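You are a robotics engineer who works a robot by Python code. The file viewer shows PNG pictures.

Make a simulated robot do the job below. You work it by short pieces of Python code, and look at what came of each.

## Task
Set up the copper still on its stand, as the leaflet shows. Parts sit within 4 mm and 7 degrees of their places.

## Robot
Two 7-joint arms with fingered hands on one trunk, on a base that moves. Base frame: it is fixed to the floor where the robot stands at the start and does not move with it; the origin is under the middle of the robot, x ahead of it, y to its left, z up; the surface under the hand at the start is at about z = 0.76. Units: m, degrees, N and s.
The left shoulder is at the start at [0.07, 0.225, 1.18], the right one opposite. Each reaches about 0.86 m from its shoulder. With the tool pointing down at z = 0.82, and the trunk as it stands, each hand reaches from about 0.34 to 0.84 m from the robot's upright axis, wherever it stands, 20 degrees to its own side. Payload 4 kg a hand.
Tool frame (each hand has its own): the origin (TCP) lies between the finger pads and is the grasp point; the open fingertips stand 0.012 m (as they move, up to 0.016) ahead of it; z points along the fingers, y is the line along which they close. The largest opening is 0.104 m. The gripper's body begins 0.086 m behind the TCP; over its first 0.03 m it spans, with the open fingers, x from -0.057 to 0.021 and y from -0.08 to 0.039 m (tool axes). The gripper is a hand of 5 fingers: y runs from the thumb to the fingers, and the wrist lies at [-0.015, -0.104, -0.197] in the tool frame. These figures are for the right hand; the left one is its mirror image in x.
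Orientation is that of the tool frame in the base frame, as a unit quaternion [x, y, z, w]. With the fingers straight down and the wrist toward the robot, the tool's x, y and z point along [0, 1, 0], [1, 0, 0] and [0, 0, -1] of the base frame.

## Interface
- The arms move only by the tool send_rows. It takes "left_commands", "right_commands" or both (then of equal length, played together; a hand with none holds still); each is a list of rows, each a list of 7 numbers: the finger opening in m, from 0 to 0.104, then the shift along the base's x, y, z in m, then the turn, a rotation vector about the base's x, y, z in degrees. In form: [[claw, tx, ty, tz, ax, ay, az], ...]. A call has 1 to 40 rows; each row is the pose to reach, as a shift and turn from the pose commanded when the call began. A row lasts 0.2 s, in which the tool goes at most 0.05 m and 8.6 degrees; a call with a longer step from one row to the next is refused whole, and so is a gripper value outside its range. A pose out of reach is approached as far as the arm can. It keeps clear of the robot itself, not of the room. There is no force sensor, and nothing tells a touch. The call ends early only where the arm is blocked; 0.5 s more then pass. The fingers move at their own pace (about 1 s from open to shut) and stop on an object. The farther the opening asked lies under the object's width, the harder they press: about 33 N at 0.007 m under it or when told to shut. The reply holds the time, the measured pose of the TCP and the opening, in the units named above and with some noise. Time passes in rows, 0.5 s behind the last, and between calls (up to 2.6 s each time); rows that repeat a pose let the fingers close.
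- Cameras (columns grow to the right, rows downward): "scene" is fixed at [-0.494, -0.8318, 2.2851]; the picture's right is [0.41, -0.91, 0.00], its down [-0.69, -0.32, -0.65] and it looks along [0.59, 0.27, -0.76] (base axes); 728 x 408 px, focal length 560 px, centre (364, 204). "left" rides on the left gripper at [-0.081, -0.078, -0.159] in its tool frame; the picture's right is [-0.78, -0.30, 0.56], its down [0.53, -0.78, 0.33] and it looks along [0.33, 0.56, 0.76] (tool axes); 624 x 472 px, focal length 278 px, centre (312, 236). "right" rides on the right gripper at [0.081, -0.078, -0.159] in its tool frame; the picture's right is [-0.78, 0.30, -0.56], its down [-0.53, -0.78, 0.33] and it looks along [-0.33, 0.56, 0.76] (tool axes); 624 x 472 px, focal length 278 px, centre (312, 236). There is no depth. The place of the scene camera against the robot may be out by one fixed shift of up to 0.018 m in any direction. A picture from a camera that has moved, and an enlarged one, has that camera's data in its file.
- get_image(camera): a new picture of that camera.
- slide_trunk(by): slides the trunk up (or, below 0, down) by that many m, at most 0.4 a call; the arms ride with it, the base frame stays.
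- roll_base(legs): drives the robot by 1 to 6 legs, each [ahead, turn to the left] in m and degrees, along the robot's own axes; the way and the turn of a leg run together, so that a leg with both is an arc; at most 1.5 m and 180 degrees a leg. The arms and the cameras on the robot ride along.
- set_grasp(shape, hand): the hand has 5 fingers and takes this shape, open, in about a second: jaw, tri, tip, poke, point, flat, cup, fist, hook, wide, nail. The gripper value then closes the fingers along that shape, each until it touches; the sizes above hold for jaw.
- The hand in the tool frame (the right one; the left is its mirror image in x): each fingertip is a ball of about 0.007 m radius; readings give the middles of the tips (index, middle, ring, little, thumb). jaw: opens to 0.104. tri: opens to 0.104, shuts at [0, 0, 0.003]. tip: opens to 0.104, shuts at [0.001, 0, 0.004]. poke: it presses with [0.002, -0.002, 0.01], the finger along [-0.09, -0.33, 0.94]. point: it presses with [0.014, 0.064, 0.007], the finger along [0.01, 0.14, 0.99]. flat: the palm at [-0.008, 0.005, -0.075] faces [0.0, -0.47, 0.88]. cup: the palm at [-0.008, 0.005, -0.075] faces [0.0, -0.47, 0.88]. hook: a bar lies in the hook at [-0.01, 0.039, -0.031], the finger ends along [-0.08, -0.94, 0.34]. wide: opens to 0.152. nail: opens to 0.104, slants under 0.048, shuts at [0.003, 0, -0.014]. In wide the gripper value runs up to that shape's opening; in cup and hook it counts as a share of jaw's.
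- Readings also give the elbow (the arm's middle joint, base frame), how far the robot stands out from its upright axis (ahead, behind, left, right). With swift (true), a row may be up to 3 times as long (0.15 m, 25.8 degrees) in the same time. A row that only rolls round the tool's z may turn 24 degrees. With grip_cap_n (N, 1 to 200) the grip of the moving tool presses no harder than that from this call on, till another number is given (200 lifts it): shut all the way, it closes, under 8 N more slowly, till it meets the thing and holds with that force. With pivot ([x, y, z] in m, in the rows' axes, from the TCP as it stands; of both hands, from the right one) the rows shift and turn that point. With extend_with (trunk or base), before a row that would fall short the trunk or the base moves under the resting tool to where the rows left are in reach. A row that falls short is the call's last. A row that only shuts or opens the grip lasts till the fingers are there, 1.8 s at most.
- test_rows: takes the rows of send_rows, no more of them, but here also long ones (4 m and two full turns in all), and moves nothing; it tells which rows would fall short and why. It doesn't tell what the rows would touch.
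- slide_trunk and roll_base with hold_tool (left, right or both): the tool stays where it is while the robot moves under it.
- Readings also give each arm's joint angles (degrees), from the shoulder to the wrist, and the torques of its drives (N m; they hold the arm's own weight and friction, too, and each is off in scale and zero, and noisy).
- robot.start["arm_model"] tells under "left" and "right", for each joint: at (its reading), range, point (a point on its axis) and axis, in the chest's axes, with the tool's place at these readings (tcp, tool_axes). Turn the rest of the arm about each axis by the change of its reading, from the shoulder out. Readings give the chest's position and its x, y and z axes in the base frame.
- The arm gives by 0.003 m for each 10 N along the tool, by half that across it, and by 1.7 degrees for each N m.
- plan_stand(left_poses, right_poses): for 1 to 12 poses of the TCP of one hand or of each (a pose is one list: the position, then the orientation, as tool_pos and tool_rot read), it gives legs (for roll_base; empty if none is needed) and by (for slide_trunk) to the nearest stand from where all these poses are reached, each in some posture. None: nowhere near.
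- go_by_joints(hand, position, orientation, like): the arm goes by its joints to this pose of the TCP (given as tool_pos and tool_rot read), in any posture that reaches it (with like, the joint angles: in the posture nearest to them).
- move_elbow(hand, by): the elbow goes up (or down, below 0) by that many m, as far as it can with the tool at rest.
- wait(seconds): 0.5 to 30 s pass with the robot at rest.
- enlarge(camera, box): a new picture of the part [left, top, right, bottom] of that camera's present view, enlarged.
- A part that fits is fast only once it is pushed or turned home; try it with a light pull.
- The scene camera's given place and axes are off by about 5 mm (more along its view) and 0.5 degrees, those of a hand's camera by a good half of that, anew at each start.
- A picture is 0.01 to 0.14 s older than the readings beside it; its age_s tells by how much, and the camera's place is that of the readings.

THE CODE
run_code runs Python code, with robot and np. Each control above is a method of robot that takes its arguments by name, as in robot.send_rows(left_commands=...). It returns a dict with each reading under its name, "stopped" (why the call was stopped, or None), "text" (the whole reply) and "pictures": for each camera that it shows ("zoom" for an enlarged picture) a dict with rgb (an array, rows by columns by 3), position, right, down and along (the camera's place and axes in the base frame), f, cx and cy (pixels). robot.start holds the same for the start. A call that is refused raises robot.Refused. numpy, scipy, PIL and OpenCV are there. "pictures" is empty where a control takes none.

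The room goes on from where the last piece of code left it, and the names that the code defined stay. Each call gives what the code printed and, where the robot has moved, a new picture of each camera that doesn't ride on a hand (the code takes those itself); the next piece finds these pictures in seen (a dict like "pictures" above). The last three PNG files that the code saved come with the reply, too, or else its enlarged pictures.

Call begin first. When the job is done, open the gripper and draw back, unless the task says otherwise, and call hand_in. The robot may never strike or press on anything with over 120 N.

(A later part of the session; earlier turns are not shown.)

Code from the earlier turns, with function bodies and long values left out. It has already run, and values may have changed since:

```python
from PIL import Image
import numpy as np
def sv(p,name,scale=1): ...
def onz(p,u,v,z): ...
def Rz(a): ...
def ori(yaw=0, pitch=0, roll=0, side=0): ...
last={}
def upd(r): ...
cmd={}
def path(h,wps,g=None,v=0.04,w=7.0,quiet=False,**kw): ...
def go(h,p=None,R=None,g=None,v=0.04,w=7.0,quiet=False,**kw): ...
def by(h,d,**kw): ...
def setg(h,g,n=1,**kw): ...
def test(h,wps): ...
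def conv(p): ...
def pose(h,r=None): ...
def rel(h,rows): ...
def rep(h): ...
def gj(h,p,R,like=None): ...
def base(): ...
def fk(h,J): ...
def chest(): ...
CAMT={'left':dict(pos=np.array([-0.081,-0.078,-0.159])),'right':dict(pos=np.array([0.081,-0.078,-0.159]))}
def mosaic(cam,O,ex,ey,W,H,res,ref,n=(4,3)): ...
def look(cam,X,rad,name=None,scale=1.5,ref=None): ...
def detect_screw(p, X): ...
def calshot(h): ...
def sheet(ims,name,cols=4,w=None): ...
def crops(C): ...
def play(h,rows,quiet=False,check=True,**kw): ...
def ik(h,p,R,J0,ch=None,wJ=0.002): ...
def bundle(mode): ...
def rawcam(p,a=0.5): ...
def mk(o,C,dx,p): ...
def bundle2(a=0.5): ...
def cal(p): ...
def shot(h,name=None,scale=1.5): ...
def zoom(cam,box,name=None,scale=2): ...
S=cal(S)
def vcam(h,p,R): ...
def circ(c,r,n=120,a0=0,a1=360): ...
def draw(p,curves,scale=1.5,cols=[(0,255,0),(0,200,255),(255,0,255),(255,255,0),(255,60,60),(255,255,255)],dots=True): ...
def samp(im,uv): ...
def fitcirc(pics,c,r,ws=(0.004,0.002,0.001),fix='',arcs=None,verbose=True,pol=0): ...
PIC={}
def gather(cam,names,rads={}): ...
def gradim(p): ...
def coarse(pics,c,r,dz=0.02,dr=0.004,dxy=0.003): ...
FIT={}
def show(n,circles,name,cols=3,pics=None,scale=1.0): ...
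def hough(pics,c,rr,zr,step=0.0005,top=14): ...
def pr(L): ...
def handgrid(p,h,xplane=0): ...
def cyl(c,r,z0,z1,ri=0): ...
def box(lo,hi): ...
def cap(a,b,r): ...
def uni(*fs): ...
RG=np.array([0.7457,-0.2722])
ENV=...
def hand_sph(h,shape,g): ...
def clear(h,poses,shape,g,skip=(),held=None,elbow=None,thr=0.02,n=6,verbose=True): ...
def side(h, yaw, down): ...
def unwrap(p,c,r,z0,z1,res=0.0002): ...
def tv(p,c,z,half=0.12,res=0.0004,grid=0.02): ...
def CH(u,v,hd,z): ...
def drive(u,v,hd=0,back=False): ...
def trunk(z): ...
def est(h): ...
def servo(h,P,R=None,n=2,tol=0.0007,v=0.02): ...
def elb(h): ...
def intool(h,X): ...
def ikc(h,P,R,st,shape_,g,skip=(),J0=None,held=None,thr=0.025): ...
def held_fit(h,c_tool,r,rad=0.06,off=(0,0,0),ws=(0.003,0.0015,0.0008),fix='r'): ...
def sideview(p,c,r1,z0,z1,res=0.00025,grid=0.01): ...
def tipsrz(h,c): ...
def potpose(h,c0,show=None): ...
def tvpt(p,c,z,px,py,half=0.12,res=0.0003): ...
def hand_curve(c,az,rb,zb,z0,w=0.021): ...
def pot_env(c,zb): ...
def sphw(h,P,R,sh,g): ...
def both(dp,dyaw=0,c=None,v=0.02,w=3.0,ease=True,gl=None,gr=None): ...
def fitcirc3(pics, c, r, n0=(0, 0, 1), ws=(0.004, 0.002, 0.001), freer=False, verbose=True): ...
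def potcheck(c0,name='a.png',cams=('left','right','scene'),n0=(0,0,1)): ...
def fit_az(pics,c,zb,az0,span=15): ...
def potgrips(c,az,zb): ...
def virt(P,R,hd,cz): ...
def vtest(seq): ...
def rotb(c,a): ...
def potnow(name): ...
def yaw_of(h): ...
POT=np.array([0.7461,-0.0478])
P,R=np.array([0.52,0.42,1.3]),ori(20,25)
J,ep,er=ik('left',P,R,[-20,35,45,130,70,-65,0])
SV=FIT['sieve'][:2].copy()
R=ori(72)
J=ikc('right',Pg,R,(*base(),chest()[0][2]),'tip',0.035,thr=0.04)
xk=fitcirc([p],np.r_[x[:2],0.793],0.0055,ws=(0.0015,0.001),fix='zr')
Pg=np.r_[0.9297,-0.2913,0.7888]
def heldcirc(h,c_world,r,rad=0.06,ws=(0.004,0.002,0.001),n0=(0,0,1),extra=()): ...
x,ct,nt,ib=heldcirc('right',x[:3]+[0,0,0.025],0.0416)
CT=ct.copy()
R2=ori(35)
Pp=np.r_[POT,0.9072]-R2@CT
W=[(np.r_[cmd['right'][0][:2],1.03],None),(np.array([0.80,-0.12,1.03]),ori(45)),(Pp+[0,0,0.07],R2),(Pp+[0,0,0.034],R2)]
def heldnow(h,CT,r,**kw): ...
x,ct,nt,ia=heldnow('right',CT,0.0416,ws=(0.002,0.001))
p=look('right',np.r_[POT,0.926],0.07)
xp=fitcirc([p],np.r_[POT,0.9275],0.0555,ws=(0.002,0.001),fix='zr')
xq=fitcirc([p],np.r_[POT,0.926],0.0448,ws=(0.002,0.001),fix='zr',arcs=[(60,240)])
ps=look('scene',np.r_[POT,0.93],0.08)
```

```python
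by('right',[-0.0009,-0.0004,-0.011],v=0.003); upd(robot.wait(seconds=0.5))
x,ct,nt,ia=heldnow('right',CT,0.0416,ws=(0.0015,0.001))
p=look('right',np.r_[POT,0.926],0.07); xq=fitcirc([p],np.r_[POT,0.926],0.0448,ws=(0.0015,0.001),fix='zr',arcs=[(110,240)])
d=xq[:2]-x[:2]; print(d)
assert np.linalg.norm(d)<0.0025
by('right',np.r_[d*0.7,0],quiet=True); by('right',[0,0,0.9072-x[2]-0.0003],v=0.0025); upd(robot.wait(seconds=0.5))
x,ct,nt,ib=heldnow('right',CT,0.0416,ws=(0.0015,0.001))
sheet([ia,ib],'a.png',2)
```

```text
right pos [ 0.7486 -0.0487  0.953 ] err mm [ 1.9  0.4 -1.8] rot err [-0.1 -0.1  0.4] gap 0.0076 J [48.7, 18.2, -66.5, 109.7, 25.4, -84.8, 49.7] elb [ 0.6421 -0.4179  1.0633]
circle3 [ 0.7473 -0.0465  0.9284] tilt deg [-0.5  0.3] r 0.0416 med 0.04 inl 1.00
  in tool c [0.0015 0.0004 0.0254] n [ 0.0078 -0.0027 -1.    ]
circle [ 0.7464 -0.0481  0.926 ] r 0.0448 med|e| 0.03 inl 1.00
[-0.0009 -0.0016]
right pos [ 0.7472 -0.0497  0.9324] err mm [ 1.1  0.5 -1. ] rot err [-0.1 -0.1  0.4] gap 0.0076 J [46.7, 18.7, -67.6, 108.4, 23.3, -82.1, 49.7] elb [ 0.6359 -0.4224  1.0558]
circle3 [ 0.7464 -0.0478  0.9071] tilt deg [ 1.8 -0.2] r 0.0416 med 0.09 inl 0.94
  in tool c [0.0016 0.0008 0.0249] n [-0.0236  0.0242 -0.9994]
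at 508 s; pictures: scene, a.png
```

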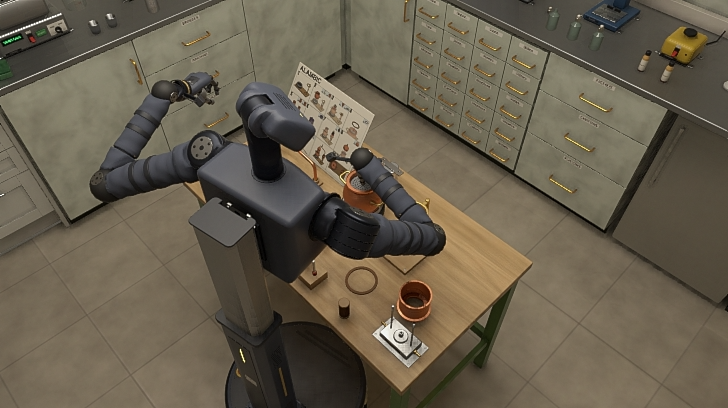

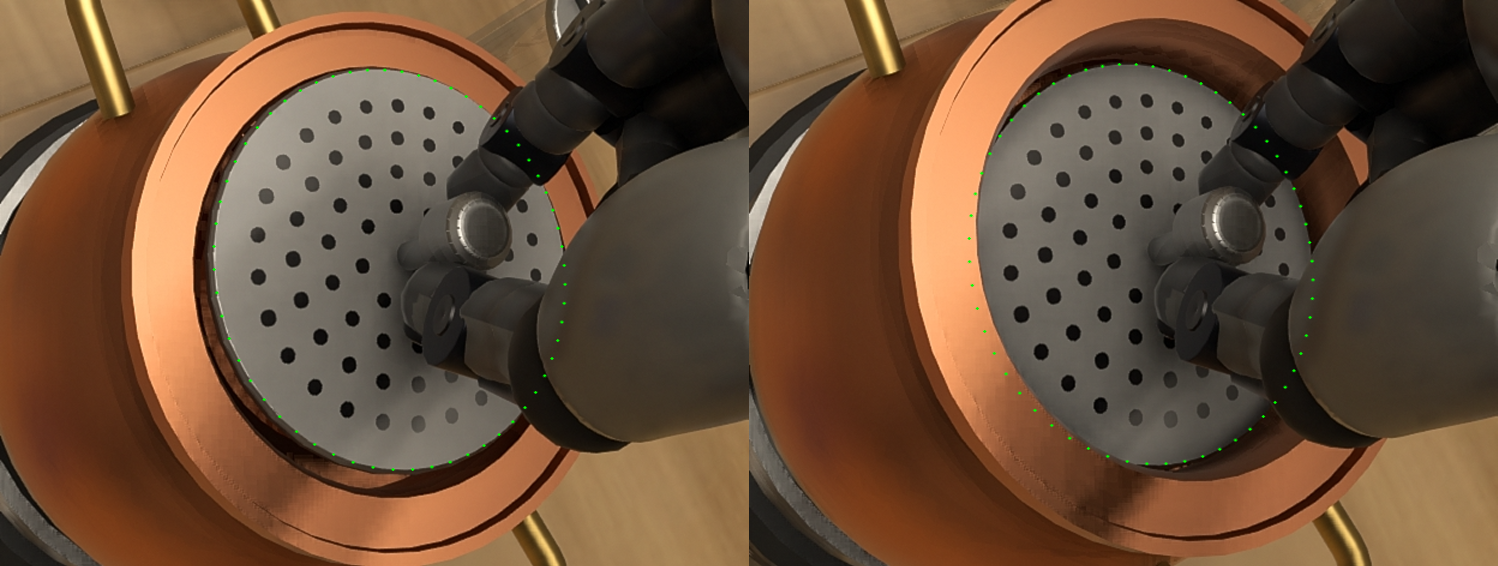

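```python
setg('right',0.028); by('right',[0,0,0.04],v=0.01,quiet=True); go('right',[0.79,-0.12,1.08],ori(25),v=0.025); upd(robot.wait(seconds=0.5))
p=look('right',np.r_[POT,0.915],0.065); xq=fitcirc([p],np.r_[POT,0.926],0.0448,ws=(0.002,0.001),fix='r'); xs,cv_=fitcirc3([p],np.r_[xq[:2],0.907],0.0416,ws=(0.0015,0.001))
xk=fitcirc([p],np.r_[xq[:2],0.9375],0.0055,ws=(0.0015,0.001),fix='zr')
Image.fromarray(draw(p,[circ(xq[:3],0.0448,60),cv_,circ(xk[:3],0.0055,20)])).save('a.png')
ENV['sieve']=cyl(POT,0.007,0.9,0.938)
go('right',[0.79,-0.33,1.1],ori(20),v=0.03); upd(robot.wait(seconds=0.5))
p=look('right',np.r_[RG,0.85],0.075); ps=look('scene',np.r_[RG,0.82],0.05)
c,rr=coarse([p],np.r_[RG,0.8485],0.0135,0,0,0.003); xb=fitcirc([p],c,0.0135,ws=(0.001,0.0006),fix='zr'); xr=fitcirc([p],np.r_[RG,0.7796],0.033,ws=(0.0015,0.0008),fix='zr'); xu=fitcirc([p],np.r_[RG,0.9543],0.0487,ws=(0.0015,0.0008),fix='zr')
Image.fromarray(draw(p,[circ(xb[:3],0.0135,30),circ(xr[:3],0.033,60)])).save('b.png')
```

```text
right pos [ 0.7473 -0.0496  0.9325] err mm [ 1.2  0.5 -0.9] rot err [-0.1 -0.1  0.4] gap 0.0273 J [46.7, 18.7, -67.6, 108.4, 23.4, -82.1, 49.7] elb [ 0.6359 -0.4224  1.0558]
right pos [ 0.7906 -0.1206  1.0769] err mm [ 0.6 -0.6 -3.1] rot err [-0.  -0.1  0.1] gap 0.0273 J [58.9, 23.9, -53.2, 115.8, 38.1, -100.3, 50.8] elb [ 0.6721 -0.444   1.1195]
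circle [ 0.744  -0.0468  0.9259] r 0.0448 med|e| 0.04 inl 1.00
circle3 [ 0.745  -0.0471  0.9049] tilt deg [-0.2  0.7] r 0.0416 med 0.06 inl 0.93
circle [ 0.7442 -0.0475  0.9375] r 0.0055 med|e| 0.20 inl 1.00
right pos [ 0.7909 -0.3282  1.0998] err mm [ 0.9  1.8 -0.2] rot err [-0.2 -0.2  0. ] gap 0.0273 J [46.3, 59.5, -32.1, 129.1, 57.5, -90.2, 41.6] elb [ 0.5743 -0.6276  1.1585]
circle [ 0.7466 -0.2708  0.8485] r 0.0135 med|e| 0.06 inl 1.00
circle [ 0.7455 -0.2716  0.7796] r 0.0330 med|e| 0.09 inl 0.95
circle [ 0.7456 -0.2715  0.9543] r 0.0487 med|e| 0.19 inl 0.91
at 516 s; pictures: scene, a.png, b.png
```

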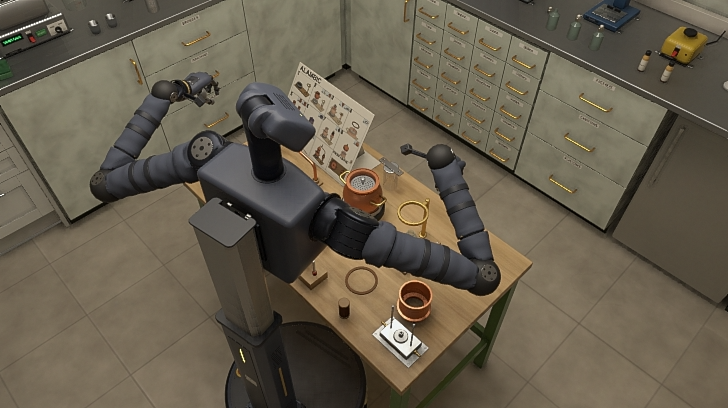

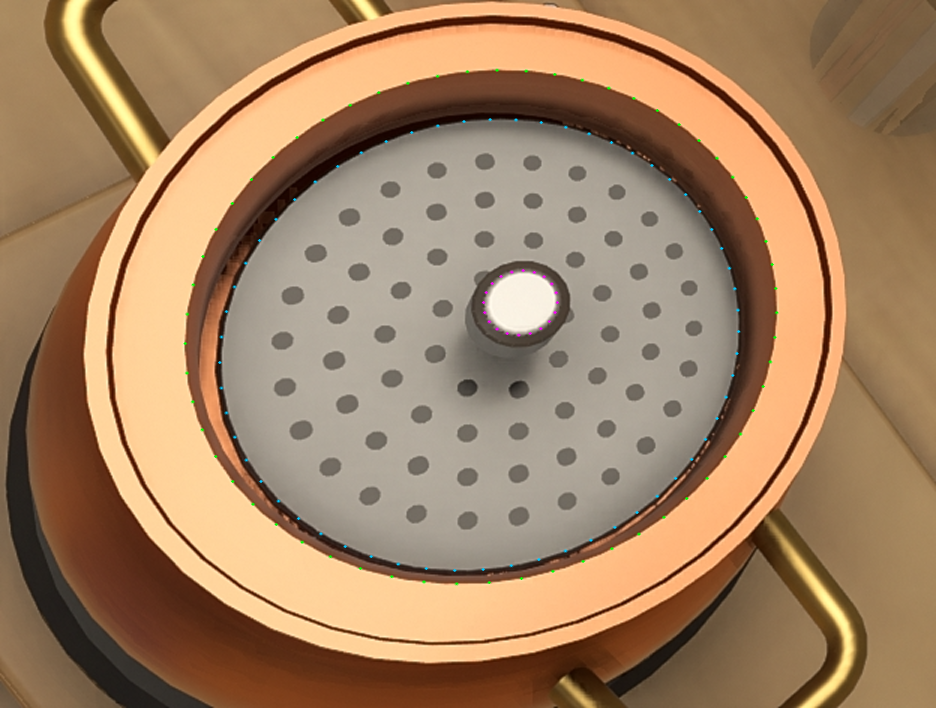

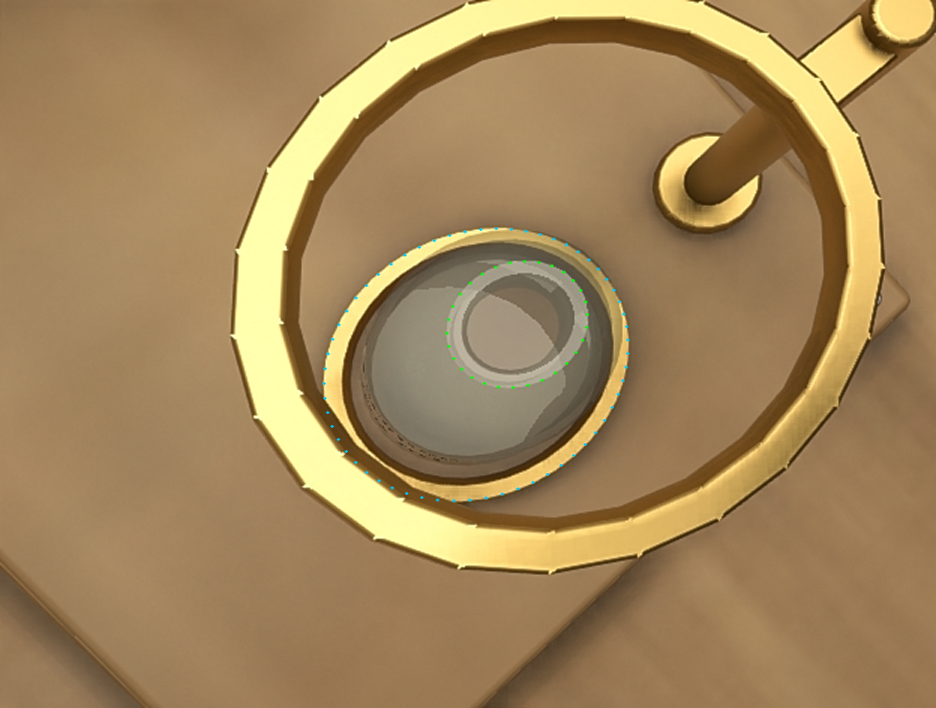

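```python
for uv in [(0,408),(200,408),(0,250),(65,222),(200,145),(340,65),(612,232),(728,290)]: print(uv,onz(S,*uv,0))
FU=FIT['fun'][:2].copy()
pr(hough(PIC['coil'],FIT['coil'],(0.005,0.04),(0.86,0.91),top=6))
JS=[10,10,-10,90,-10,-40,90]
for st in [(-0.2,0.15,-20,1.2),(-0.15,0.25,-30,1.2),(-0.25,0.1,-10,1.2),(-0.15,0.2,-20,1.25)]:
    print(st); ikc('right',np.r_[FU,0.8175],side('right',4,27),st,'tip',0.054,J0=JS,thr=0.02)
for hd in (20,35,50):
  for dn in (20,27):
    print(hd,dn); ikc('right',np.r_[RG,0.905],side('right',hd,dn),(0.05,-0.15,5,1.25),'tip',0.046,J0=JS,thr=0.03)
p=shot('left','a.png',1.5)
```

```text
(0, 408) [-0.6065  0.6924  0.    ]
(200, 408) [-0.0196  0.1218  0.    ]
(0, 250) [-0.2907  1.4999  0.    ]
(65, 222) [0.0246 1.4469 0.    ]
(200, 145) [0.8626 1.455  0.    ]
(340, 65) [2.0049 1.4671 0.    ]
(612, 232) [ 2.0326 -0.5885  0.    ]
(728, 290) [ 2.1138 -1.158   0.    ]
(r9.5 z903.5 1.09) (r11.5 z903.5 0.93) (r30.5 z863.5 0.91) (r28.0 z861.0 0.89) (r31.0 z860.0 0.80) (r33.5 z860.0 0.67)
(-0.2, 0.15, -20, 1.2)
  J [ 21. -12. -29.  66. -61. -51. 143.] e 0.0 0.0 elb [-0.0584 -0.0552  0.9086] clear: block 13mm @0.00 [-25  30 -35], coil 5mm @0.00 [  0 -39 -11], fun 0mm @0.00 [ -9   3 -31], therm 1mm @0.00 [  3  43 -13]
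(-0.15, 0.25, -30, 1.2)
  J [ 17. -14. -20.  71. -56. -37. 127.] e 0.0 0.0 elb [-0.0626  0.0387  0.9009] clear: block 13mm @0.00 [-25  30 -35], coil 5mm @0.00 [  0 -39 -11], fun 0mm @0.00 [ -9   3 -31], therm 1mm @0.00 [  3  43 -13]
(-0.25, 0.1, -10, 1.2)
  J [ 27. -10. -28.  60. -61. -57. 150.] e 0.0 0.0 elb [-0.0467 -0.0954  0.9214] clear: block 13mm @0.00 [-25  30 -35], coil 5mm @0.00 [  0 -39 -11], fun 0mm @0.00 [ -9   3 -31], therm 1mm @0.00 [  3  43 -13]
(-0.15, 0.2, -20, 1.25)
  J [ 13.  -6. -25.  72. -63. -44. 146.] e 0.0 0.0 elb [-0.0603 -0.0244  0.9355] clear: block 13mm @0.00 [-25  30 -35], coil 5mm @0.00 [  0 -39 -11], fun 0mm @0.00 [ -9   3 -31], therm 1mm @0.00 [  3  43 -13]
20 20
  J [ 14.  -6. -10.  83. -58. -41. 135.] e 0.0 0.0 elb [ 0.2326 -0.3226  0.9363] clear: ring 9mm @0.00 [ 10  36 -59]
20 27
  J [ 15.  -7.  -9.  85. -51. -47. 123.] e 0.0 0.0 elb [ 0.2413 -0.317   0.9399] clear: ring 3mm @0.00 [ 10  36 -59]
35 20
  J [ 12.  -6.  -0.  87. -26. -26.  99.] e 0.0 0.0 elb [ 0.2218 -0.3273  0.9326] clear: ring 9mm @0.00 [ 10  36 -59]
35 27
  J [ 14.  -2.  -5.  89. -25. -37.  99.] e 0.0 0.0 elb [ 0.2343 -0.3472  0.9342] clear: ring 3mm @0.00 [ 10  36 -59]
50 20
  J [ 15.  14. -14.  85.   3. -23.  93.] e 0.0 0.0 elb [ 0.245  -0.4364  0.9446] clear: ring 9mm @0.00 [ 10  36 -59], filt 26mm @0.00 [1000 1000 1000]
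50 27
  J [ 16.  14. -14.  87.   3. -32.  89.] e 0.0 0.0 elb [ 0.2532 -0.4355  0.9473] clear: ring 3mm @0.00 [ 10  36 -59]
at 516 s; pictures: a.png
```

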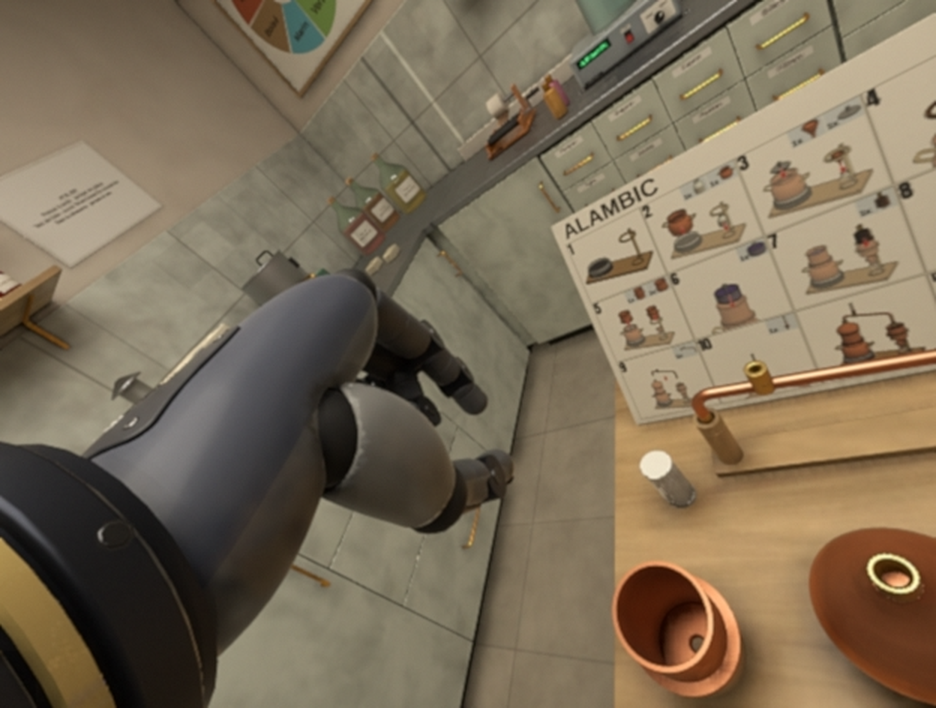

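```python
go('right',[0.76,-0.36,1.12],ori(20,10),v=0.03)
drive(0.0,0.0,-25,back=True)
b=base(); Q=Rz(b[2]); c=np.r_[b[:2],0]
path('left',[(c+Q@[0.33,0.5,1.1],ori(b[2]-30,10)),(c+Q@[0.25,0.48,1.05],ori(b[2]-75,0,0,-25))],v=0.035)
p=shot('left'); Image.fromarray(draw(p,[circ([-0.15,0.2,0],0.32,80),circ([b[0],b[1],0],0.3,60)],2)).save('a.png')
```

```text
right pos [ 0.762  -0.3616  1.118 ] err mm [ 2.  -1.6 -2. ] rot err [-0.1 -0.2 -0. ] gap 0.0273 J [30.0, 80.0, -19.7, 140.3, 58.8, -70.3, 47.6] elb [ 0.4941 -0.6882  1.2214]
legs [[0.0, -42.939], [-0.327, 0.0], [0.0, 6.939]] stopped None base [ -0.       0.0089 -25.8   ]
left pos [0.4352 0.3314 1.0509] err mm [ 1.3 -0.8  0.9] rot err [-0.  -0.   0.3] gap 0.0173 J [-47.9, 71.6, 53.4, 96.5, 120.7, -109.1, -65.2] elb [0.2494 0.4891 1.1974]
at 525 s; pictures: scene, a.png
```

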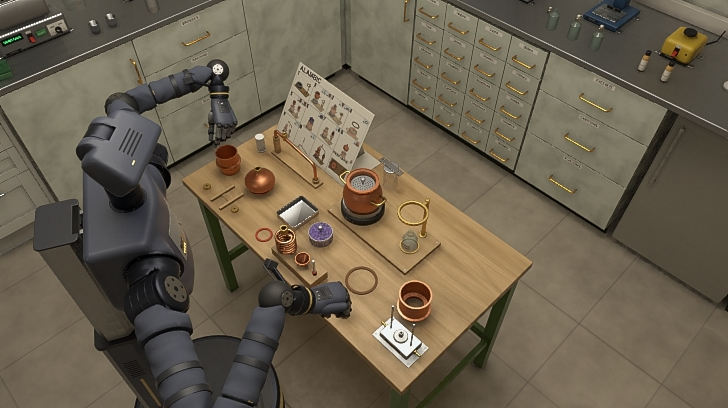

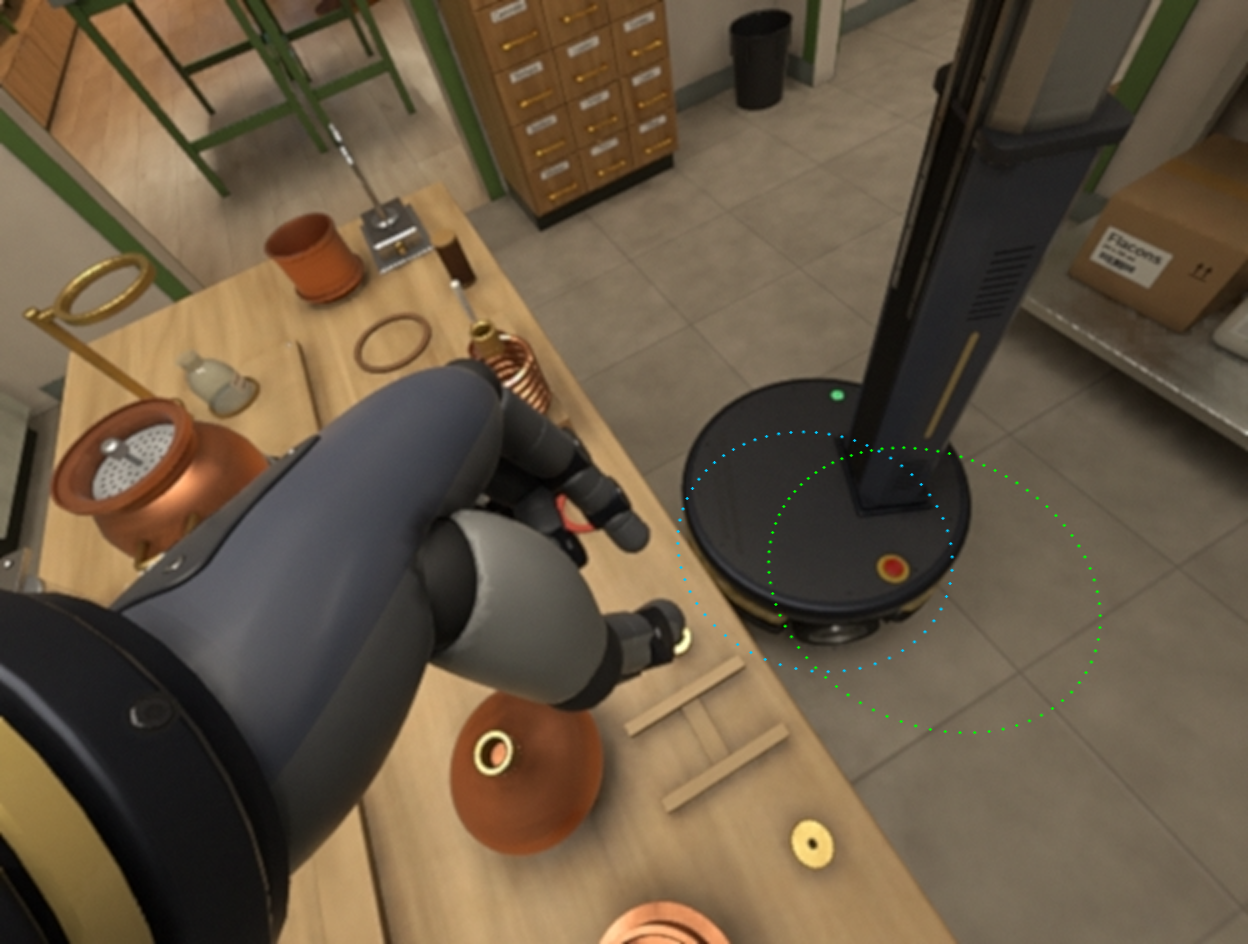

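```python
print([onz(p,u/2,v/2,z) for u,v in [(1030,300),(1248,445)] for z in (0.1,0.3)])
path('left',[(c+Q@[0.33,0.5,1.1],ori(b[2]-20,10)),(c+Q@[0.3,0.5,1.08],ori(b[2],25))],v=0.035)
drive(-0.14,0.2,-25,back=True)
R=side('right',4,24); Pg=np.r_[FU,0.8175]-0.003*R[:,2]
P1=Pg-0.10*R[:,2]+[0,0,0.0]
P2=P1+[-0.03,-0.05,0.16]
J,ep,er=ik('right',P2,R,[10,-5,-20,100,-60,-50,130]); print(J,ep)
rep('right'); rep('left')
```

```text
[array([-0.8213, -0.188 ,  0.1   ]), array([-0.5959, -0.082 ,  0.3   ]), array([-0.7986,  0.3415,  0.1   ]), array([-0.5772,  0.3533,  0.3   ])]
left pos [0.4874 0.3265 1.0821] err mm [-0.3 -2.   2.1] rot err [0.1 0.1 0.1] gap 0.0173 J [-43.2, 27.9, 74.3, 132.0, 84.5, -64.1, -20.6] elb [0.0666 0.4152 1.0588]
legs [[0.0, -27.981], [-0.237, 0.0], [0.0, 28.781]] stopped None base [ -0.1373   0.1917 -24.    ]
[  0.5116   4.9911 -24.5217 123.9397 -35.9996 -63.2435 111.4705] 0.004505741354937513
right pos [ 0.154  -0.2393  1.1187] err mm [0. 0. 0.] rot err [0. 0. 0.] gap 0.0273 J [30.4, 79.6, -19.7, 140.2, 59.0, -70.8, 47.5] elb [-0.2491 -0.3547  1.2208]
left pos [0.3418 0.5267 1.0807] err mm [0. 0. 0.] rot err [0. 0. 0.] gap 0.0173 J [-43.2, 28.0, 74.3, 131.9, 84.5, -64.1, -20.6] elb [-0.0816  0.6078  1.0593]
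at 533 s; pictures: scene
```

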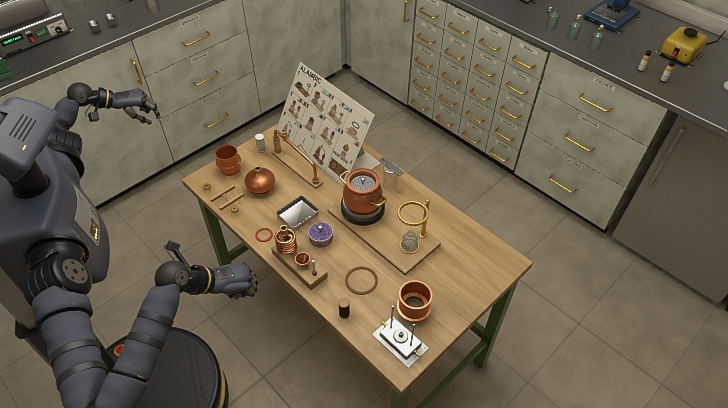

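```python
gj('right',P2+[-0.03,0,0.03],R,like=J)
setg('right',0.054,quiet=True)
Pv=np.array([0.33,-0.06,0.80]); Rv=side('right',4,5)
clear('right',[cmd['right'],(np.array([0.3,-0.08,0.86]),side('right',4,15)),(Pv,Rv)],'tip',0.054,thr=0.04)
path('right',[(np.array([0.3,-0.08,0.86]),side('right',4,15)),(Pv,Rv)],v=0.025); upd(robot.wait(seconds=0.5))
p=look('right',np.r_[FU,0.81],0.035); Image.fromarray(sideview(p,FU,0.04,0.775,0.835,0.00007,0.005)).save('a.png')
p=look('right',np.r_[FIT['coil'][:2],0.85],0.07); Image.fromarray(sideview(p,FIT['coil'],0.05,0.775,0.915,0.00014,0.01)).save('b.png'); PIC['coil'].append(p)
shot('right','c.png');
```

```text
right pos [ 0.2814 -0.1435  1.0489] err mm [-0.2  0.  -0.5] rot err [-0.2 -0.1 -0.1] gap 0.0273 J [30.3, 39.1, -61.0, 132.5, -23.6, -92.0, 148.2] elb [-0.1132 -0.2759  1.0452]
clear: free
right hand would fall short: row 10, 11, 12 (row 10: joint 7 at its end (1 is at the shoulder); short by 0.007 m and 1.0 degrees; another posture of the arm reaches the last pose; with extend_with the robot looks for a place from which the rows are in reach)
right fingertips at the last pose, as now bent (base frame): [[0.28, -0.209, 0.8], [0.241, -0.158, 0.796], [0.233, -0.152, 0.78], [0.226, -0.149, 0.77], [0.299, -0.143, 0.8]]
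Traceback (most recent call last):
  File "code85", line 6, in <module>
    path('right',[(np.array([0.3,-0.08,0.86]),side('right',4,15)),(Pv,Rv)],v=0.025); upd(robot.wait(seconds=0.5))
    ~~~~^^^^^^^^^^^^^^^^^^^^^^^^^^^^^^^^^^^^^^^^^^^^^^^^^^^^^^^^^^^^^^^^^^^^^^^^^^^
  File "code6", line 35, in path
    def path(h,wps,g=None,v=0.04,w=7.0,quiet=False,**kw): return play(h,mkrows(h,wps,g,v,w),quiet,**kw)
                                                                 ~~~~^^^^^^^^^^^^^^^^^^^^^^^^^^^^^^^^^^
  File "code13", line 11, in play
    print(t['text']); raise Stop('unreachable')
                      ^^^^^^^^^^^^^^^^^^^^^^^^^
Stop: unreachable
at 537 s; pictures: scene
```

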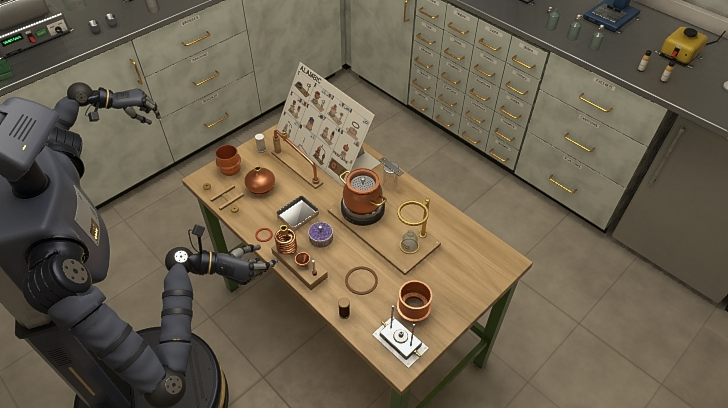

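```python
trunk(1.16); upd(robot.move_elbow(hand='right',by=-0.06)); rep('right')
Pv=np.array([0.33,-0.065,0.81]); Rv=side('right',8,12)
path('right',[(np.array([0.3,-0.08,0.86]),side('right',6,18)),(Pv,Rv)],v=0.025); upd(robot.wait(seconds=0.5))
p=look('right',np.r_[FU,0.81],0.035); Image.fromarray(sideview(p,FU,0.04,0.775,0.835,0.00007,0.005)).save('a.png'); PIC['fun'].append(p)
p=look('right',np.r_[FIT['coil'][:2],0.85],0.07); Image.fromarray(sideview(p,FIT['coil'],0.05,0.775,0.915,0.00014,0.01)).save('b.png'); PIC['coil'].append(p)
shot('right','c.png');
```

```text
trunk [-0.1365  0.1946  1.1592] None
right pos [ 0.2829 -0.1429  0.9412] err mm [-0.1  0.4 -0.5] rot err [-0.1  0.2  0.3] gap 0.0528 J [15.2, 29.6, -44.2, 132.4, -29.0, -84.3, 133.2] elb [-0.1429 -0.211   0.8812]
right pos [ 0.3271 -0.0632  0.8107] err mm [-2.9  1.8  0.7] rot err [ 0.2 -0.2  0.4] gap 0.0528 J [8.8, 19.2, -55.7, 102.3, -60.5, -61.9, 166.5] elb [-0.1462 -0.1449  0.8468]
elev 23.929783667342782
elev 17.262861244158277
at 542 s; pictures: scene, a.png, b.png, c.png
```

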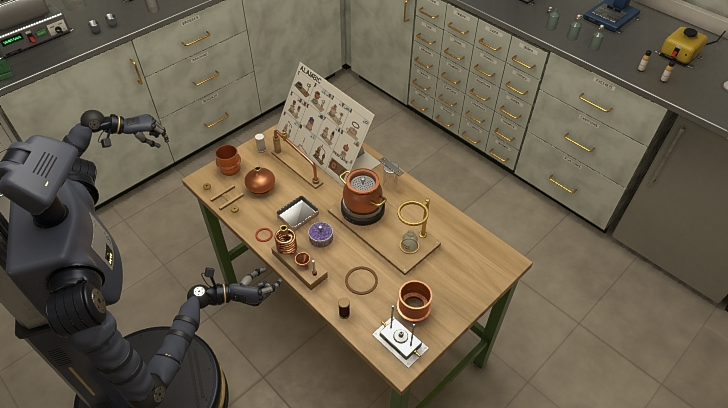

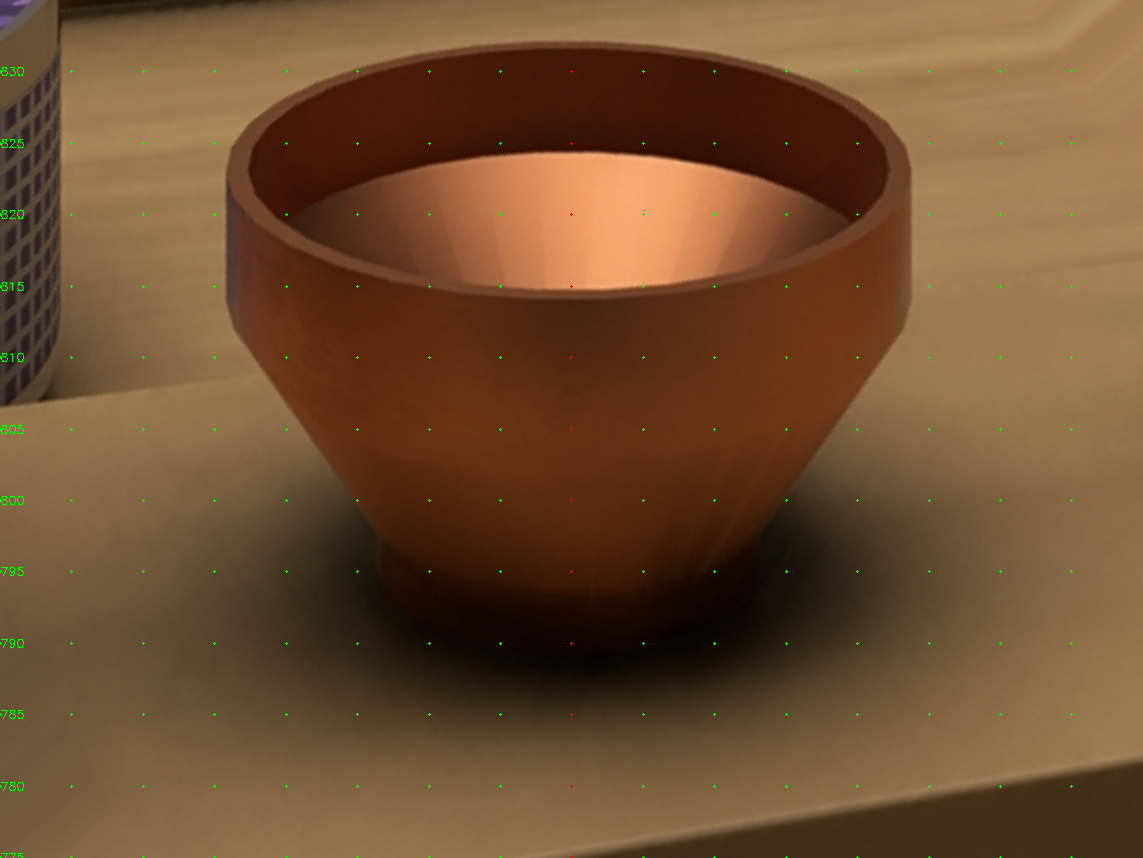

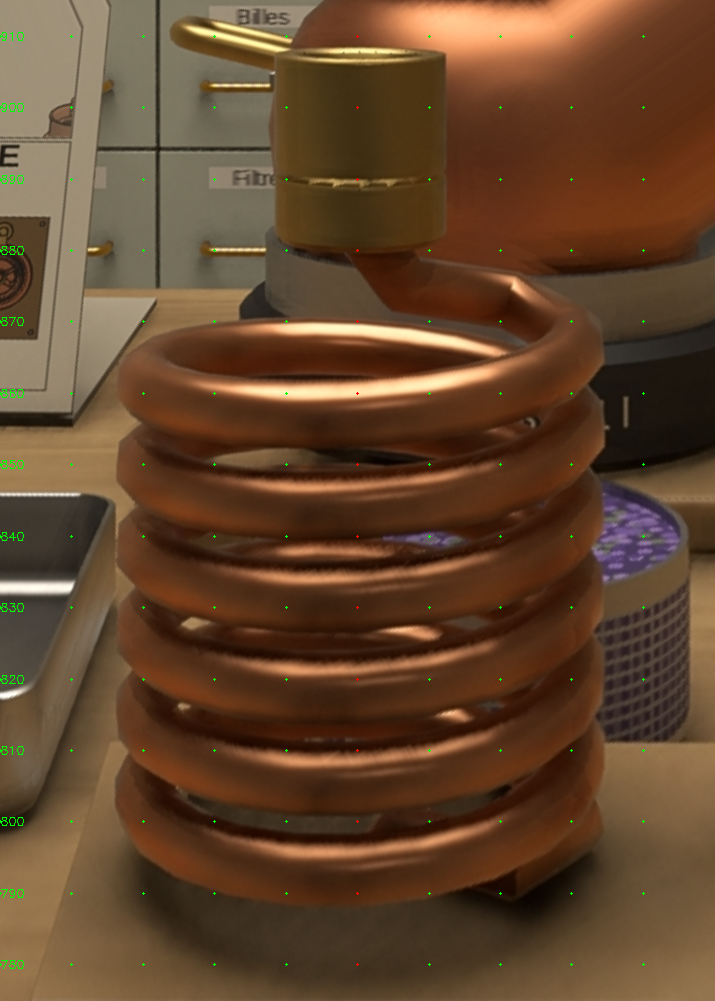

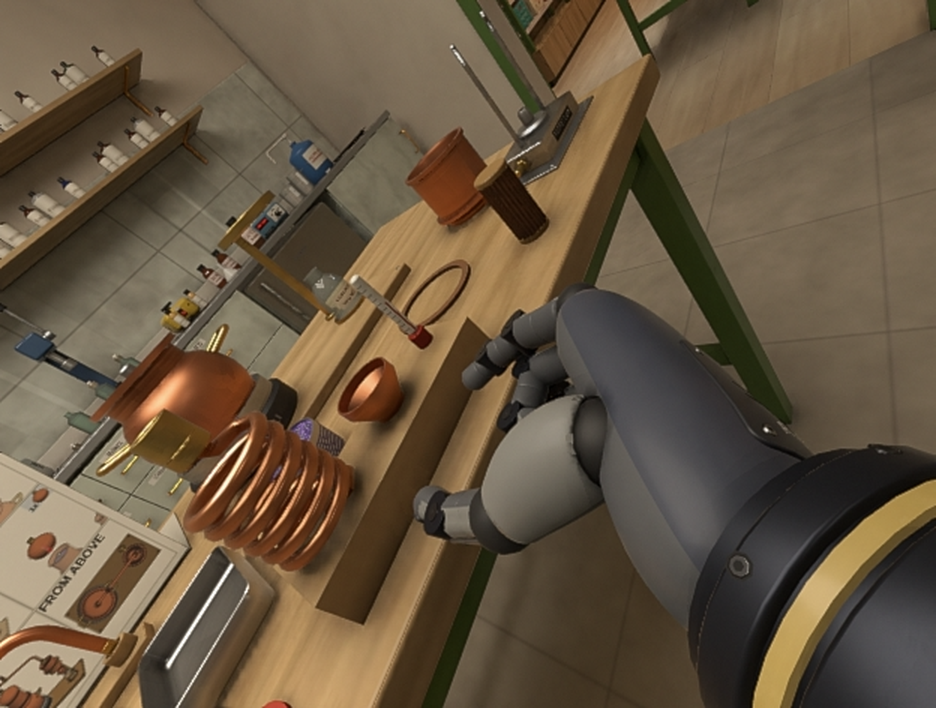

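```python
import inspect
print(ENV)
print(rep('right'), rep('left'))
print(Pg, R)
```

```text
{'table': <function box.<locals>.f at 0x7fce50a83c40>, 'board': <function box.<locals>.f at 0x7fce50a83ba0>, 'burner': <function uni.<locals>.<lambda> at 0x7fce50a83f60>, 'ring': <function cyl.<locals>.f at 0x7fce50a83ec0>, 'post': <function uni.<locals>.<lambda> at 0x7fce50a836a0>, 'botring': <function cyl.<locals>.f at 0x7fce50a83380>, 'leaflet': <function uni.<locals>.<lambda> at 0x7fce50a82ca0>, 'tube': <function uni.<locals>.<lambda> at 0x7fce50a809a0>, 'pot': <function uni.<locals>.<lambda> at 0x7fce50ad0040>, 'col': <function uni.<locals>.<lambda> at 0x7fce50a82160>, 'gask': <function cyl.<locals>.f at 0x7fce50a82200>, 'basket': <function uni.<locals>.<lambda> at 0x7fce50a82020>, 'block': <function box.<locals>.f at 0x7fce50a82340>, 'coil': <function uni.<locals>.<lambda> at 0x7fce50a81ee0>, 'fun': <function cyl.<locals>.f at 0x7fce50a81d00>, 'therm': <function cyl.<locals>.f at 0x7fce50a81940>, 'filt': <function uni.<locals>.<lambda> at 0x7fce50a82de0>, 'cart': <function cyl.<locals>.f at 0x7fce50a81a80>, 'tray': <function box.<locals>.f at 0x7fce50a81b20>, 'hood': <function uni.<locals>.<lambda> at 0x7fce50a816c0>, 'bucket': <function cyl.<locals>.f at 0x7fce50a81760>, 'white': <function cyl.<locals>.f at 0x7fce50a81800>, 'pipe': <function uni.<locals>.<lambda> at 0x7fce50a813a0>, 'bottle': <function uni.<locals>.<lambda> at 0x7fce50a9fc40>, 'sieve': <function cyl.<locals>.f at 0x7fce50a82a20>}
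right pos [ 0.3267 -0.0636  0.8108] err mm [-3.3  1.4  0.8] rot err [ 0.3 -0.   0.4] gap 0.0528 J [8.8, 19.3, -55.6, 102.4, -60.3, -61.9, 166.3] elb [-0.1462 -0.1449  0.8468]
left pos [0.3418 0.5273 0.974 ] err mm [-0.2 -0.7 -0.5] rot err [-0.1  0.3 -0.1] gap 0.0173 J [-43.1, 28.1, 74.2, 131.9, 84.5, -64.1, -20.6] elb [-0.0772  0.6046  0.9524]
None None
[ 0.4328 -0.0871  0.8187] [[ 0.4057  0.0698  0.9113]
 [ 0.0284 -0.9976  0.0637]
 [ 0.9135  0.     -0.4067]]
at 542 s; pictures: none, as the robot has not moved
```

```python
p=shot('right','r0.png')
s=shot('scene','s0.png')
```

```text
at 542 s; pictures: r0.png, s0.png
```

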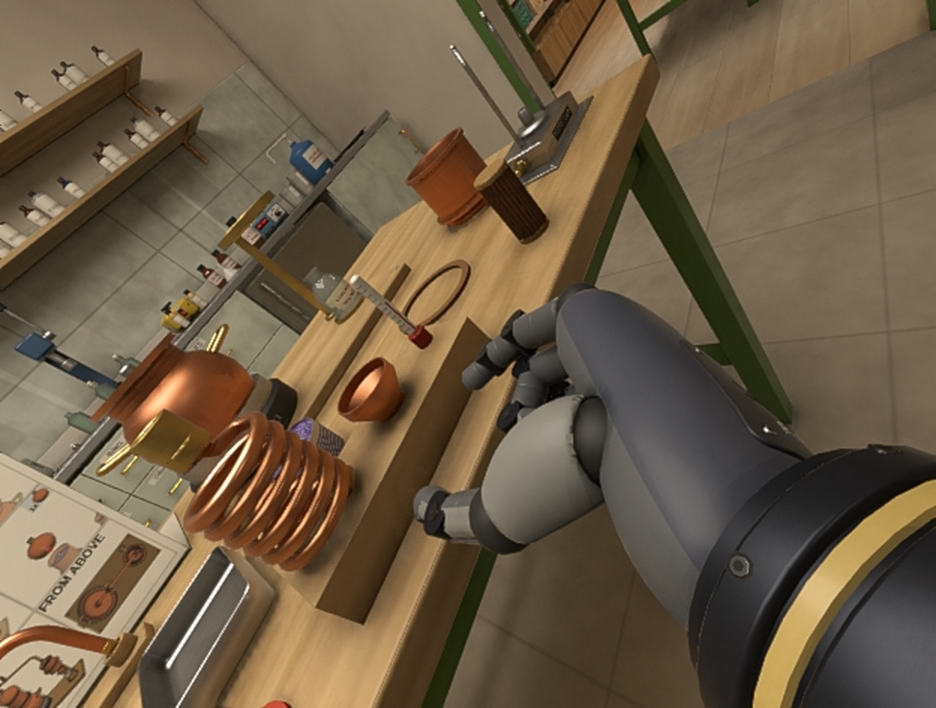

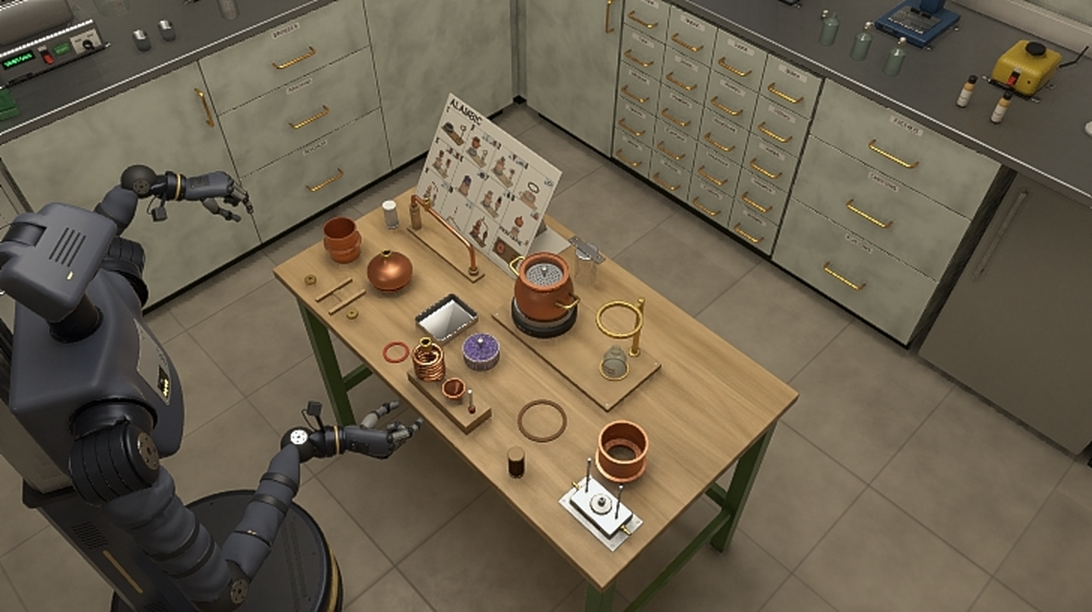

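```python
print(FU)
R=side('right',4,22)
Pg=np.array([0.4355,-0.0869,0.8175])-R[:,2]*0.004
hd=Rz(4)@np.array([1,0,0.])
pre=Pg-hd*0.05+[0,0,0.004]
clear('right',[cmd['right'],(pre,R)],'tip',0.056)
clear('right',[(pre,R),(Pg,R)],'tip',0.056,skip=('fun',))
print(ik('right',Pg,R,last['right_joint angles']))
test('right',[(pre,R),(Pg,R),(Pg+[0,0,0.08],R)])
```

```text
[ 0.4355 -0.0869]
clear: free
clear: coil 5mm @1.00 [  0 -37  -4], therm 3mm @1.00 [  3  43 -13], block 12mm @1.00 [-25  30 -35]
(array([ 23.6519,   8.1139, -51.4345,  87.3591, -44.1237, -64.9309, 150.6539]), np.float64(0.0026345615590903674), np.float64(0.0014246190519913767))
every row is in reach
right fingertips at the last pose, as now bent (base frame): [[0.363, -0.27, 0.898], [0.325, -0.22, 0.91], [0.314, -0.213, 0.897], [0.304, -0.209, 0.89], [0.382, -0.205, 0.899]]
at 542 s; pictures: scene
```

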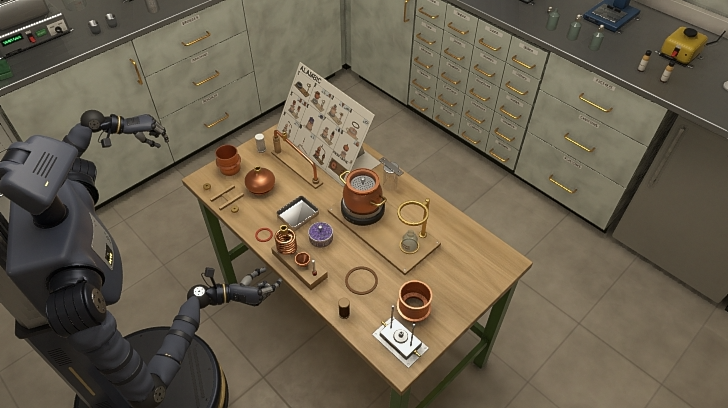

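```python
go('right',pre,R,g=0.055,v=0.02)
servo('right',pre,R)
p=look('right',[0.42,-0.087,0.815],0.07)
tp,tR=est('right')
tips=np.array(last['right_fingertips'])
im=draw(p,[circ([0.4355,-0.0869,0.8225],0.024),circ([0.4355,-0.0869,0.813],0.024),tp+tR@tips[0],tp+tR@tips[4],circ([0.436,-0.145,0.8],0.007,30)],1.8)
sv(im,'r0.png') if 'sv' in globals() else None
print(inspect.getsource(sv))
```

```text
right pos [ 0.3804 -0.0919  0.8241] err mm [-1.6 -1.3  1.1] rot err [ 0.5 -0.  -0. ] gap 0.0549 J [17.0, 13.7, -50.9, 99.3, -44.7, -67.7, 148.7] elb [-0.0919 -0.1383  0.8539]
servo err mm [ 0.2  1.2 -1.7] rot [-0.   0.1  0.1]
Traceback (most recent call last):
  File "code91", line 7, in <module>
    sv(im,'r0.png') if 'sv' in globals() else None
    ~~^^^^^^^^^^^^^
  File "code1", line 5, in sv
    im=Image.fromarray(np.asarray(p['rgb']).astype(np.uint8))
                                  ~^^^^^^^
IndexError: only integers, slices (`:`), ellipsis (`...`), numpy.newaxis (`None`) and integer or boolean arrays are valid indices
at 545 s; pictures: scene, 1175_zoom.png
```

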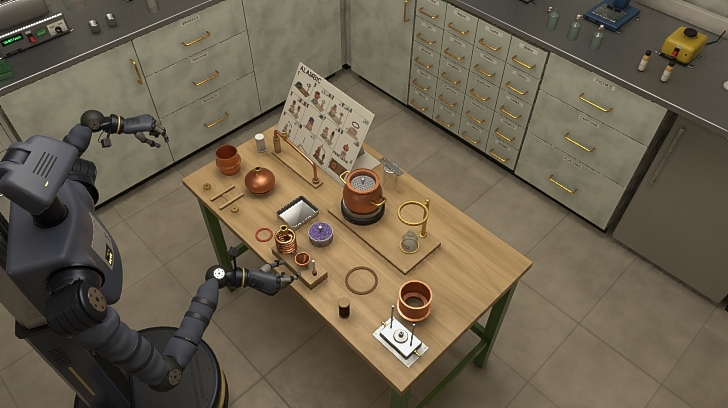

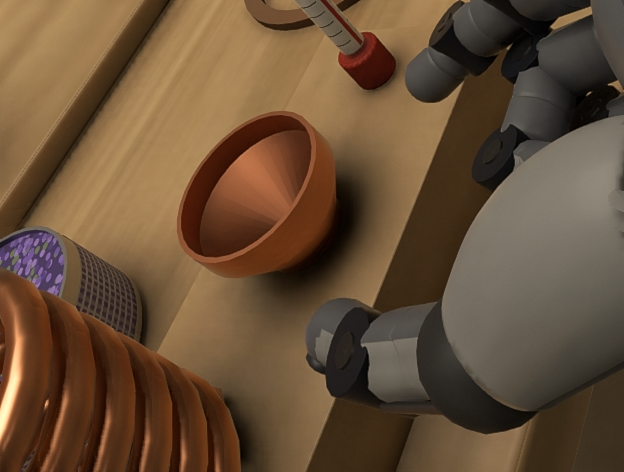

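```python
def save(im,name): Image.fromarray(im).save(name)
def tipsw(h):
    tp,tR=est(h); return tp+np.array(last[h+'_fingertips'])@tR.T
x=fitcirc([p],[0.4355,-0.0869,0.8225],0.024,ws=(0.0015,0.001),fix='z')
T=tipsw('right'); print(T)
im=draw(p,[circ(x[:3],x[3]),circ([0.4355,-0.0869,0.813],0.024),T[0],T[4],circ([0.436,-0.145,0.791],0.007,30)],1.8)
save(im,'r0.png')
```

```text
circle [ 0.4353 -0.0862  0.8225] r 0.0238 med|e| 0.07 inl 0.98
[[ 0.3884 -0.1235  0.8192]
 [ 0.335  -0.0891  0.8309]
 [ 0.3213 -0.0869  0.8193]
 [ 0.3107 -0.0864  0.811 ]
 [ 0.3822 -0.0539  0.8199]]
at 545 s; pictures: r0.png
```

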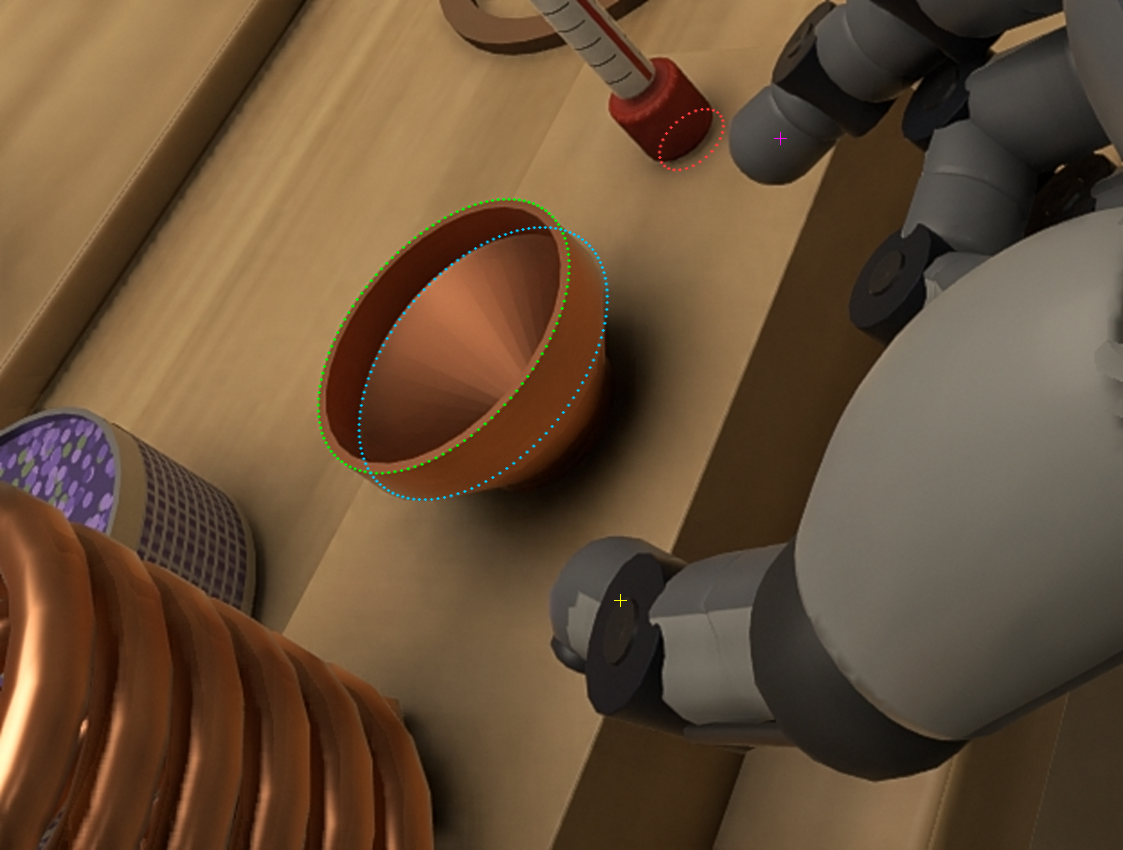

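```python
FU=x[:2].copy()
Tm=(T[0]+T[4])/2
d=np.array([FU[0],FU[1],0.8180])-Tm
by('right',d*0.65,v=0.006)
T=tipsw('right'); print((T[0]+T[4])/2)
p=look('right',[0.43,-0.087,0.815],0.07)
im=draw(p,[circ(x[:3],x[3]),T[0],T[4]],1.8); save(im,'r0.png')
```

```text
right pos [ 0.4135 -0.0877  0.8199] err mm [-2.3  0.2 -0.1] rot err [0.3 0.1 0.4] gap 0.0549 J [21.3, 9.6, -50.9, 91.2, -44.4, -65.7, 149.4] elb [-0.0617 -0.1297  0.8606]
[ 0.4174 -0.0875  0.8186]
at 547 s; pictures: scene, r0.png
```

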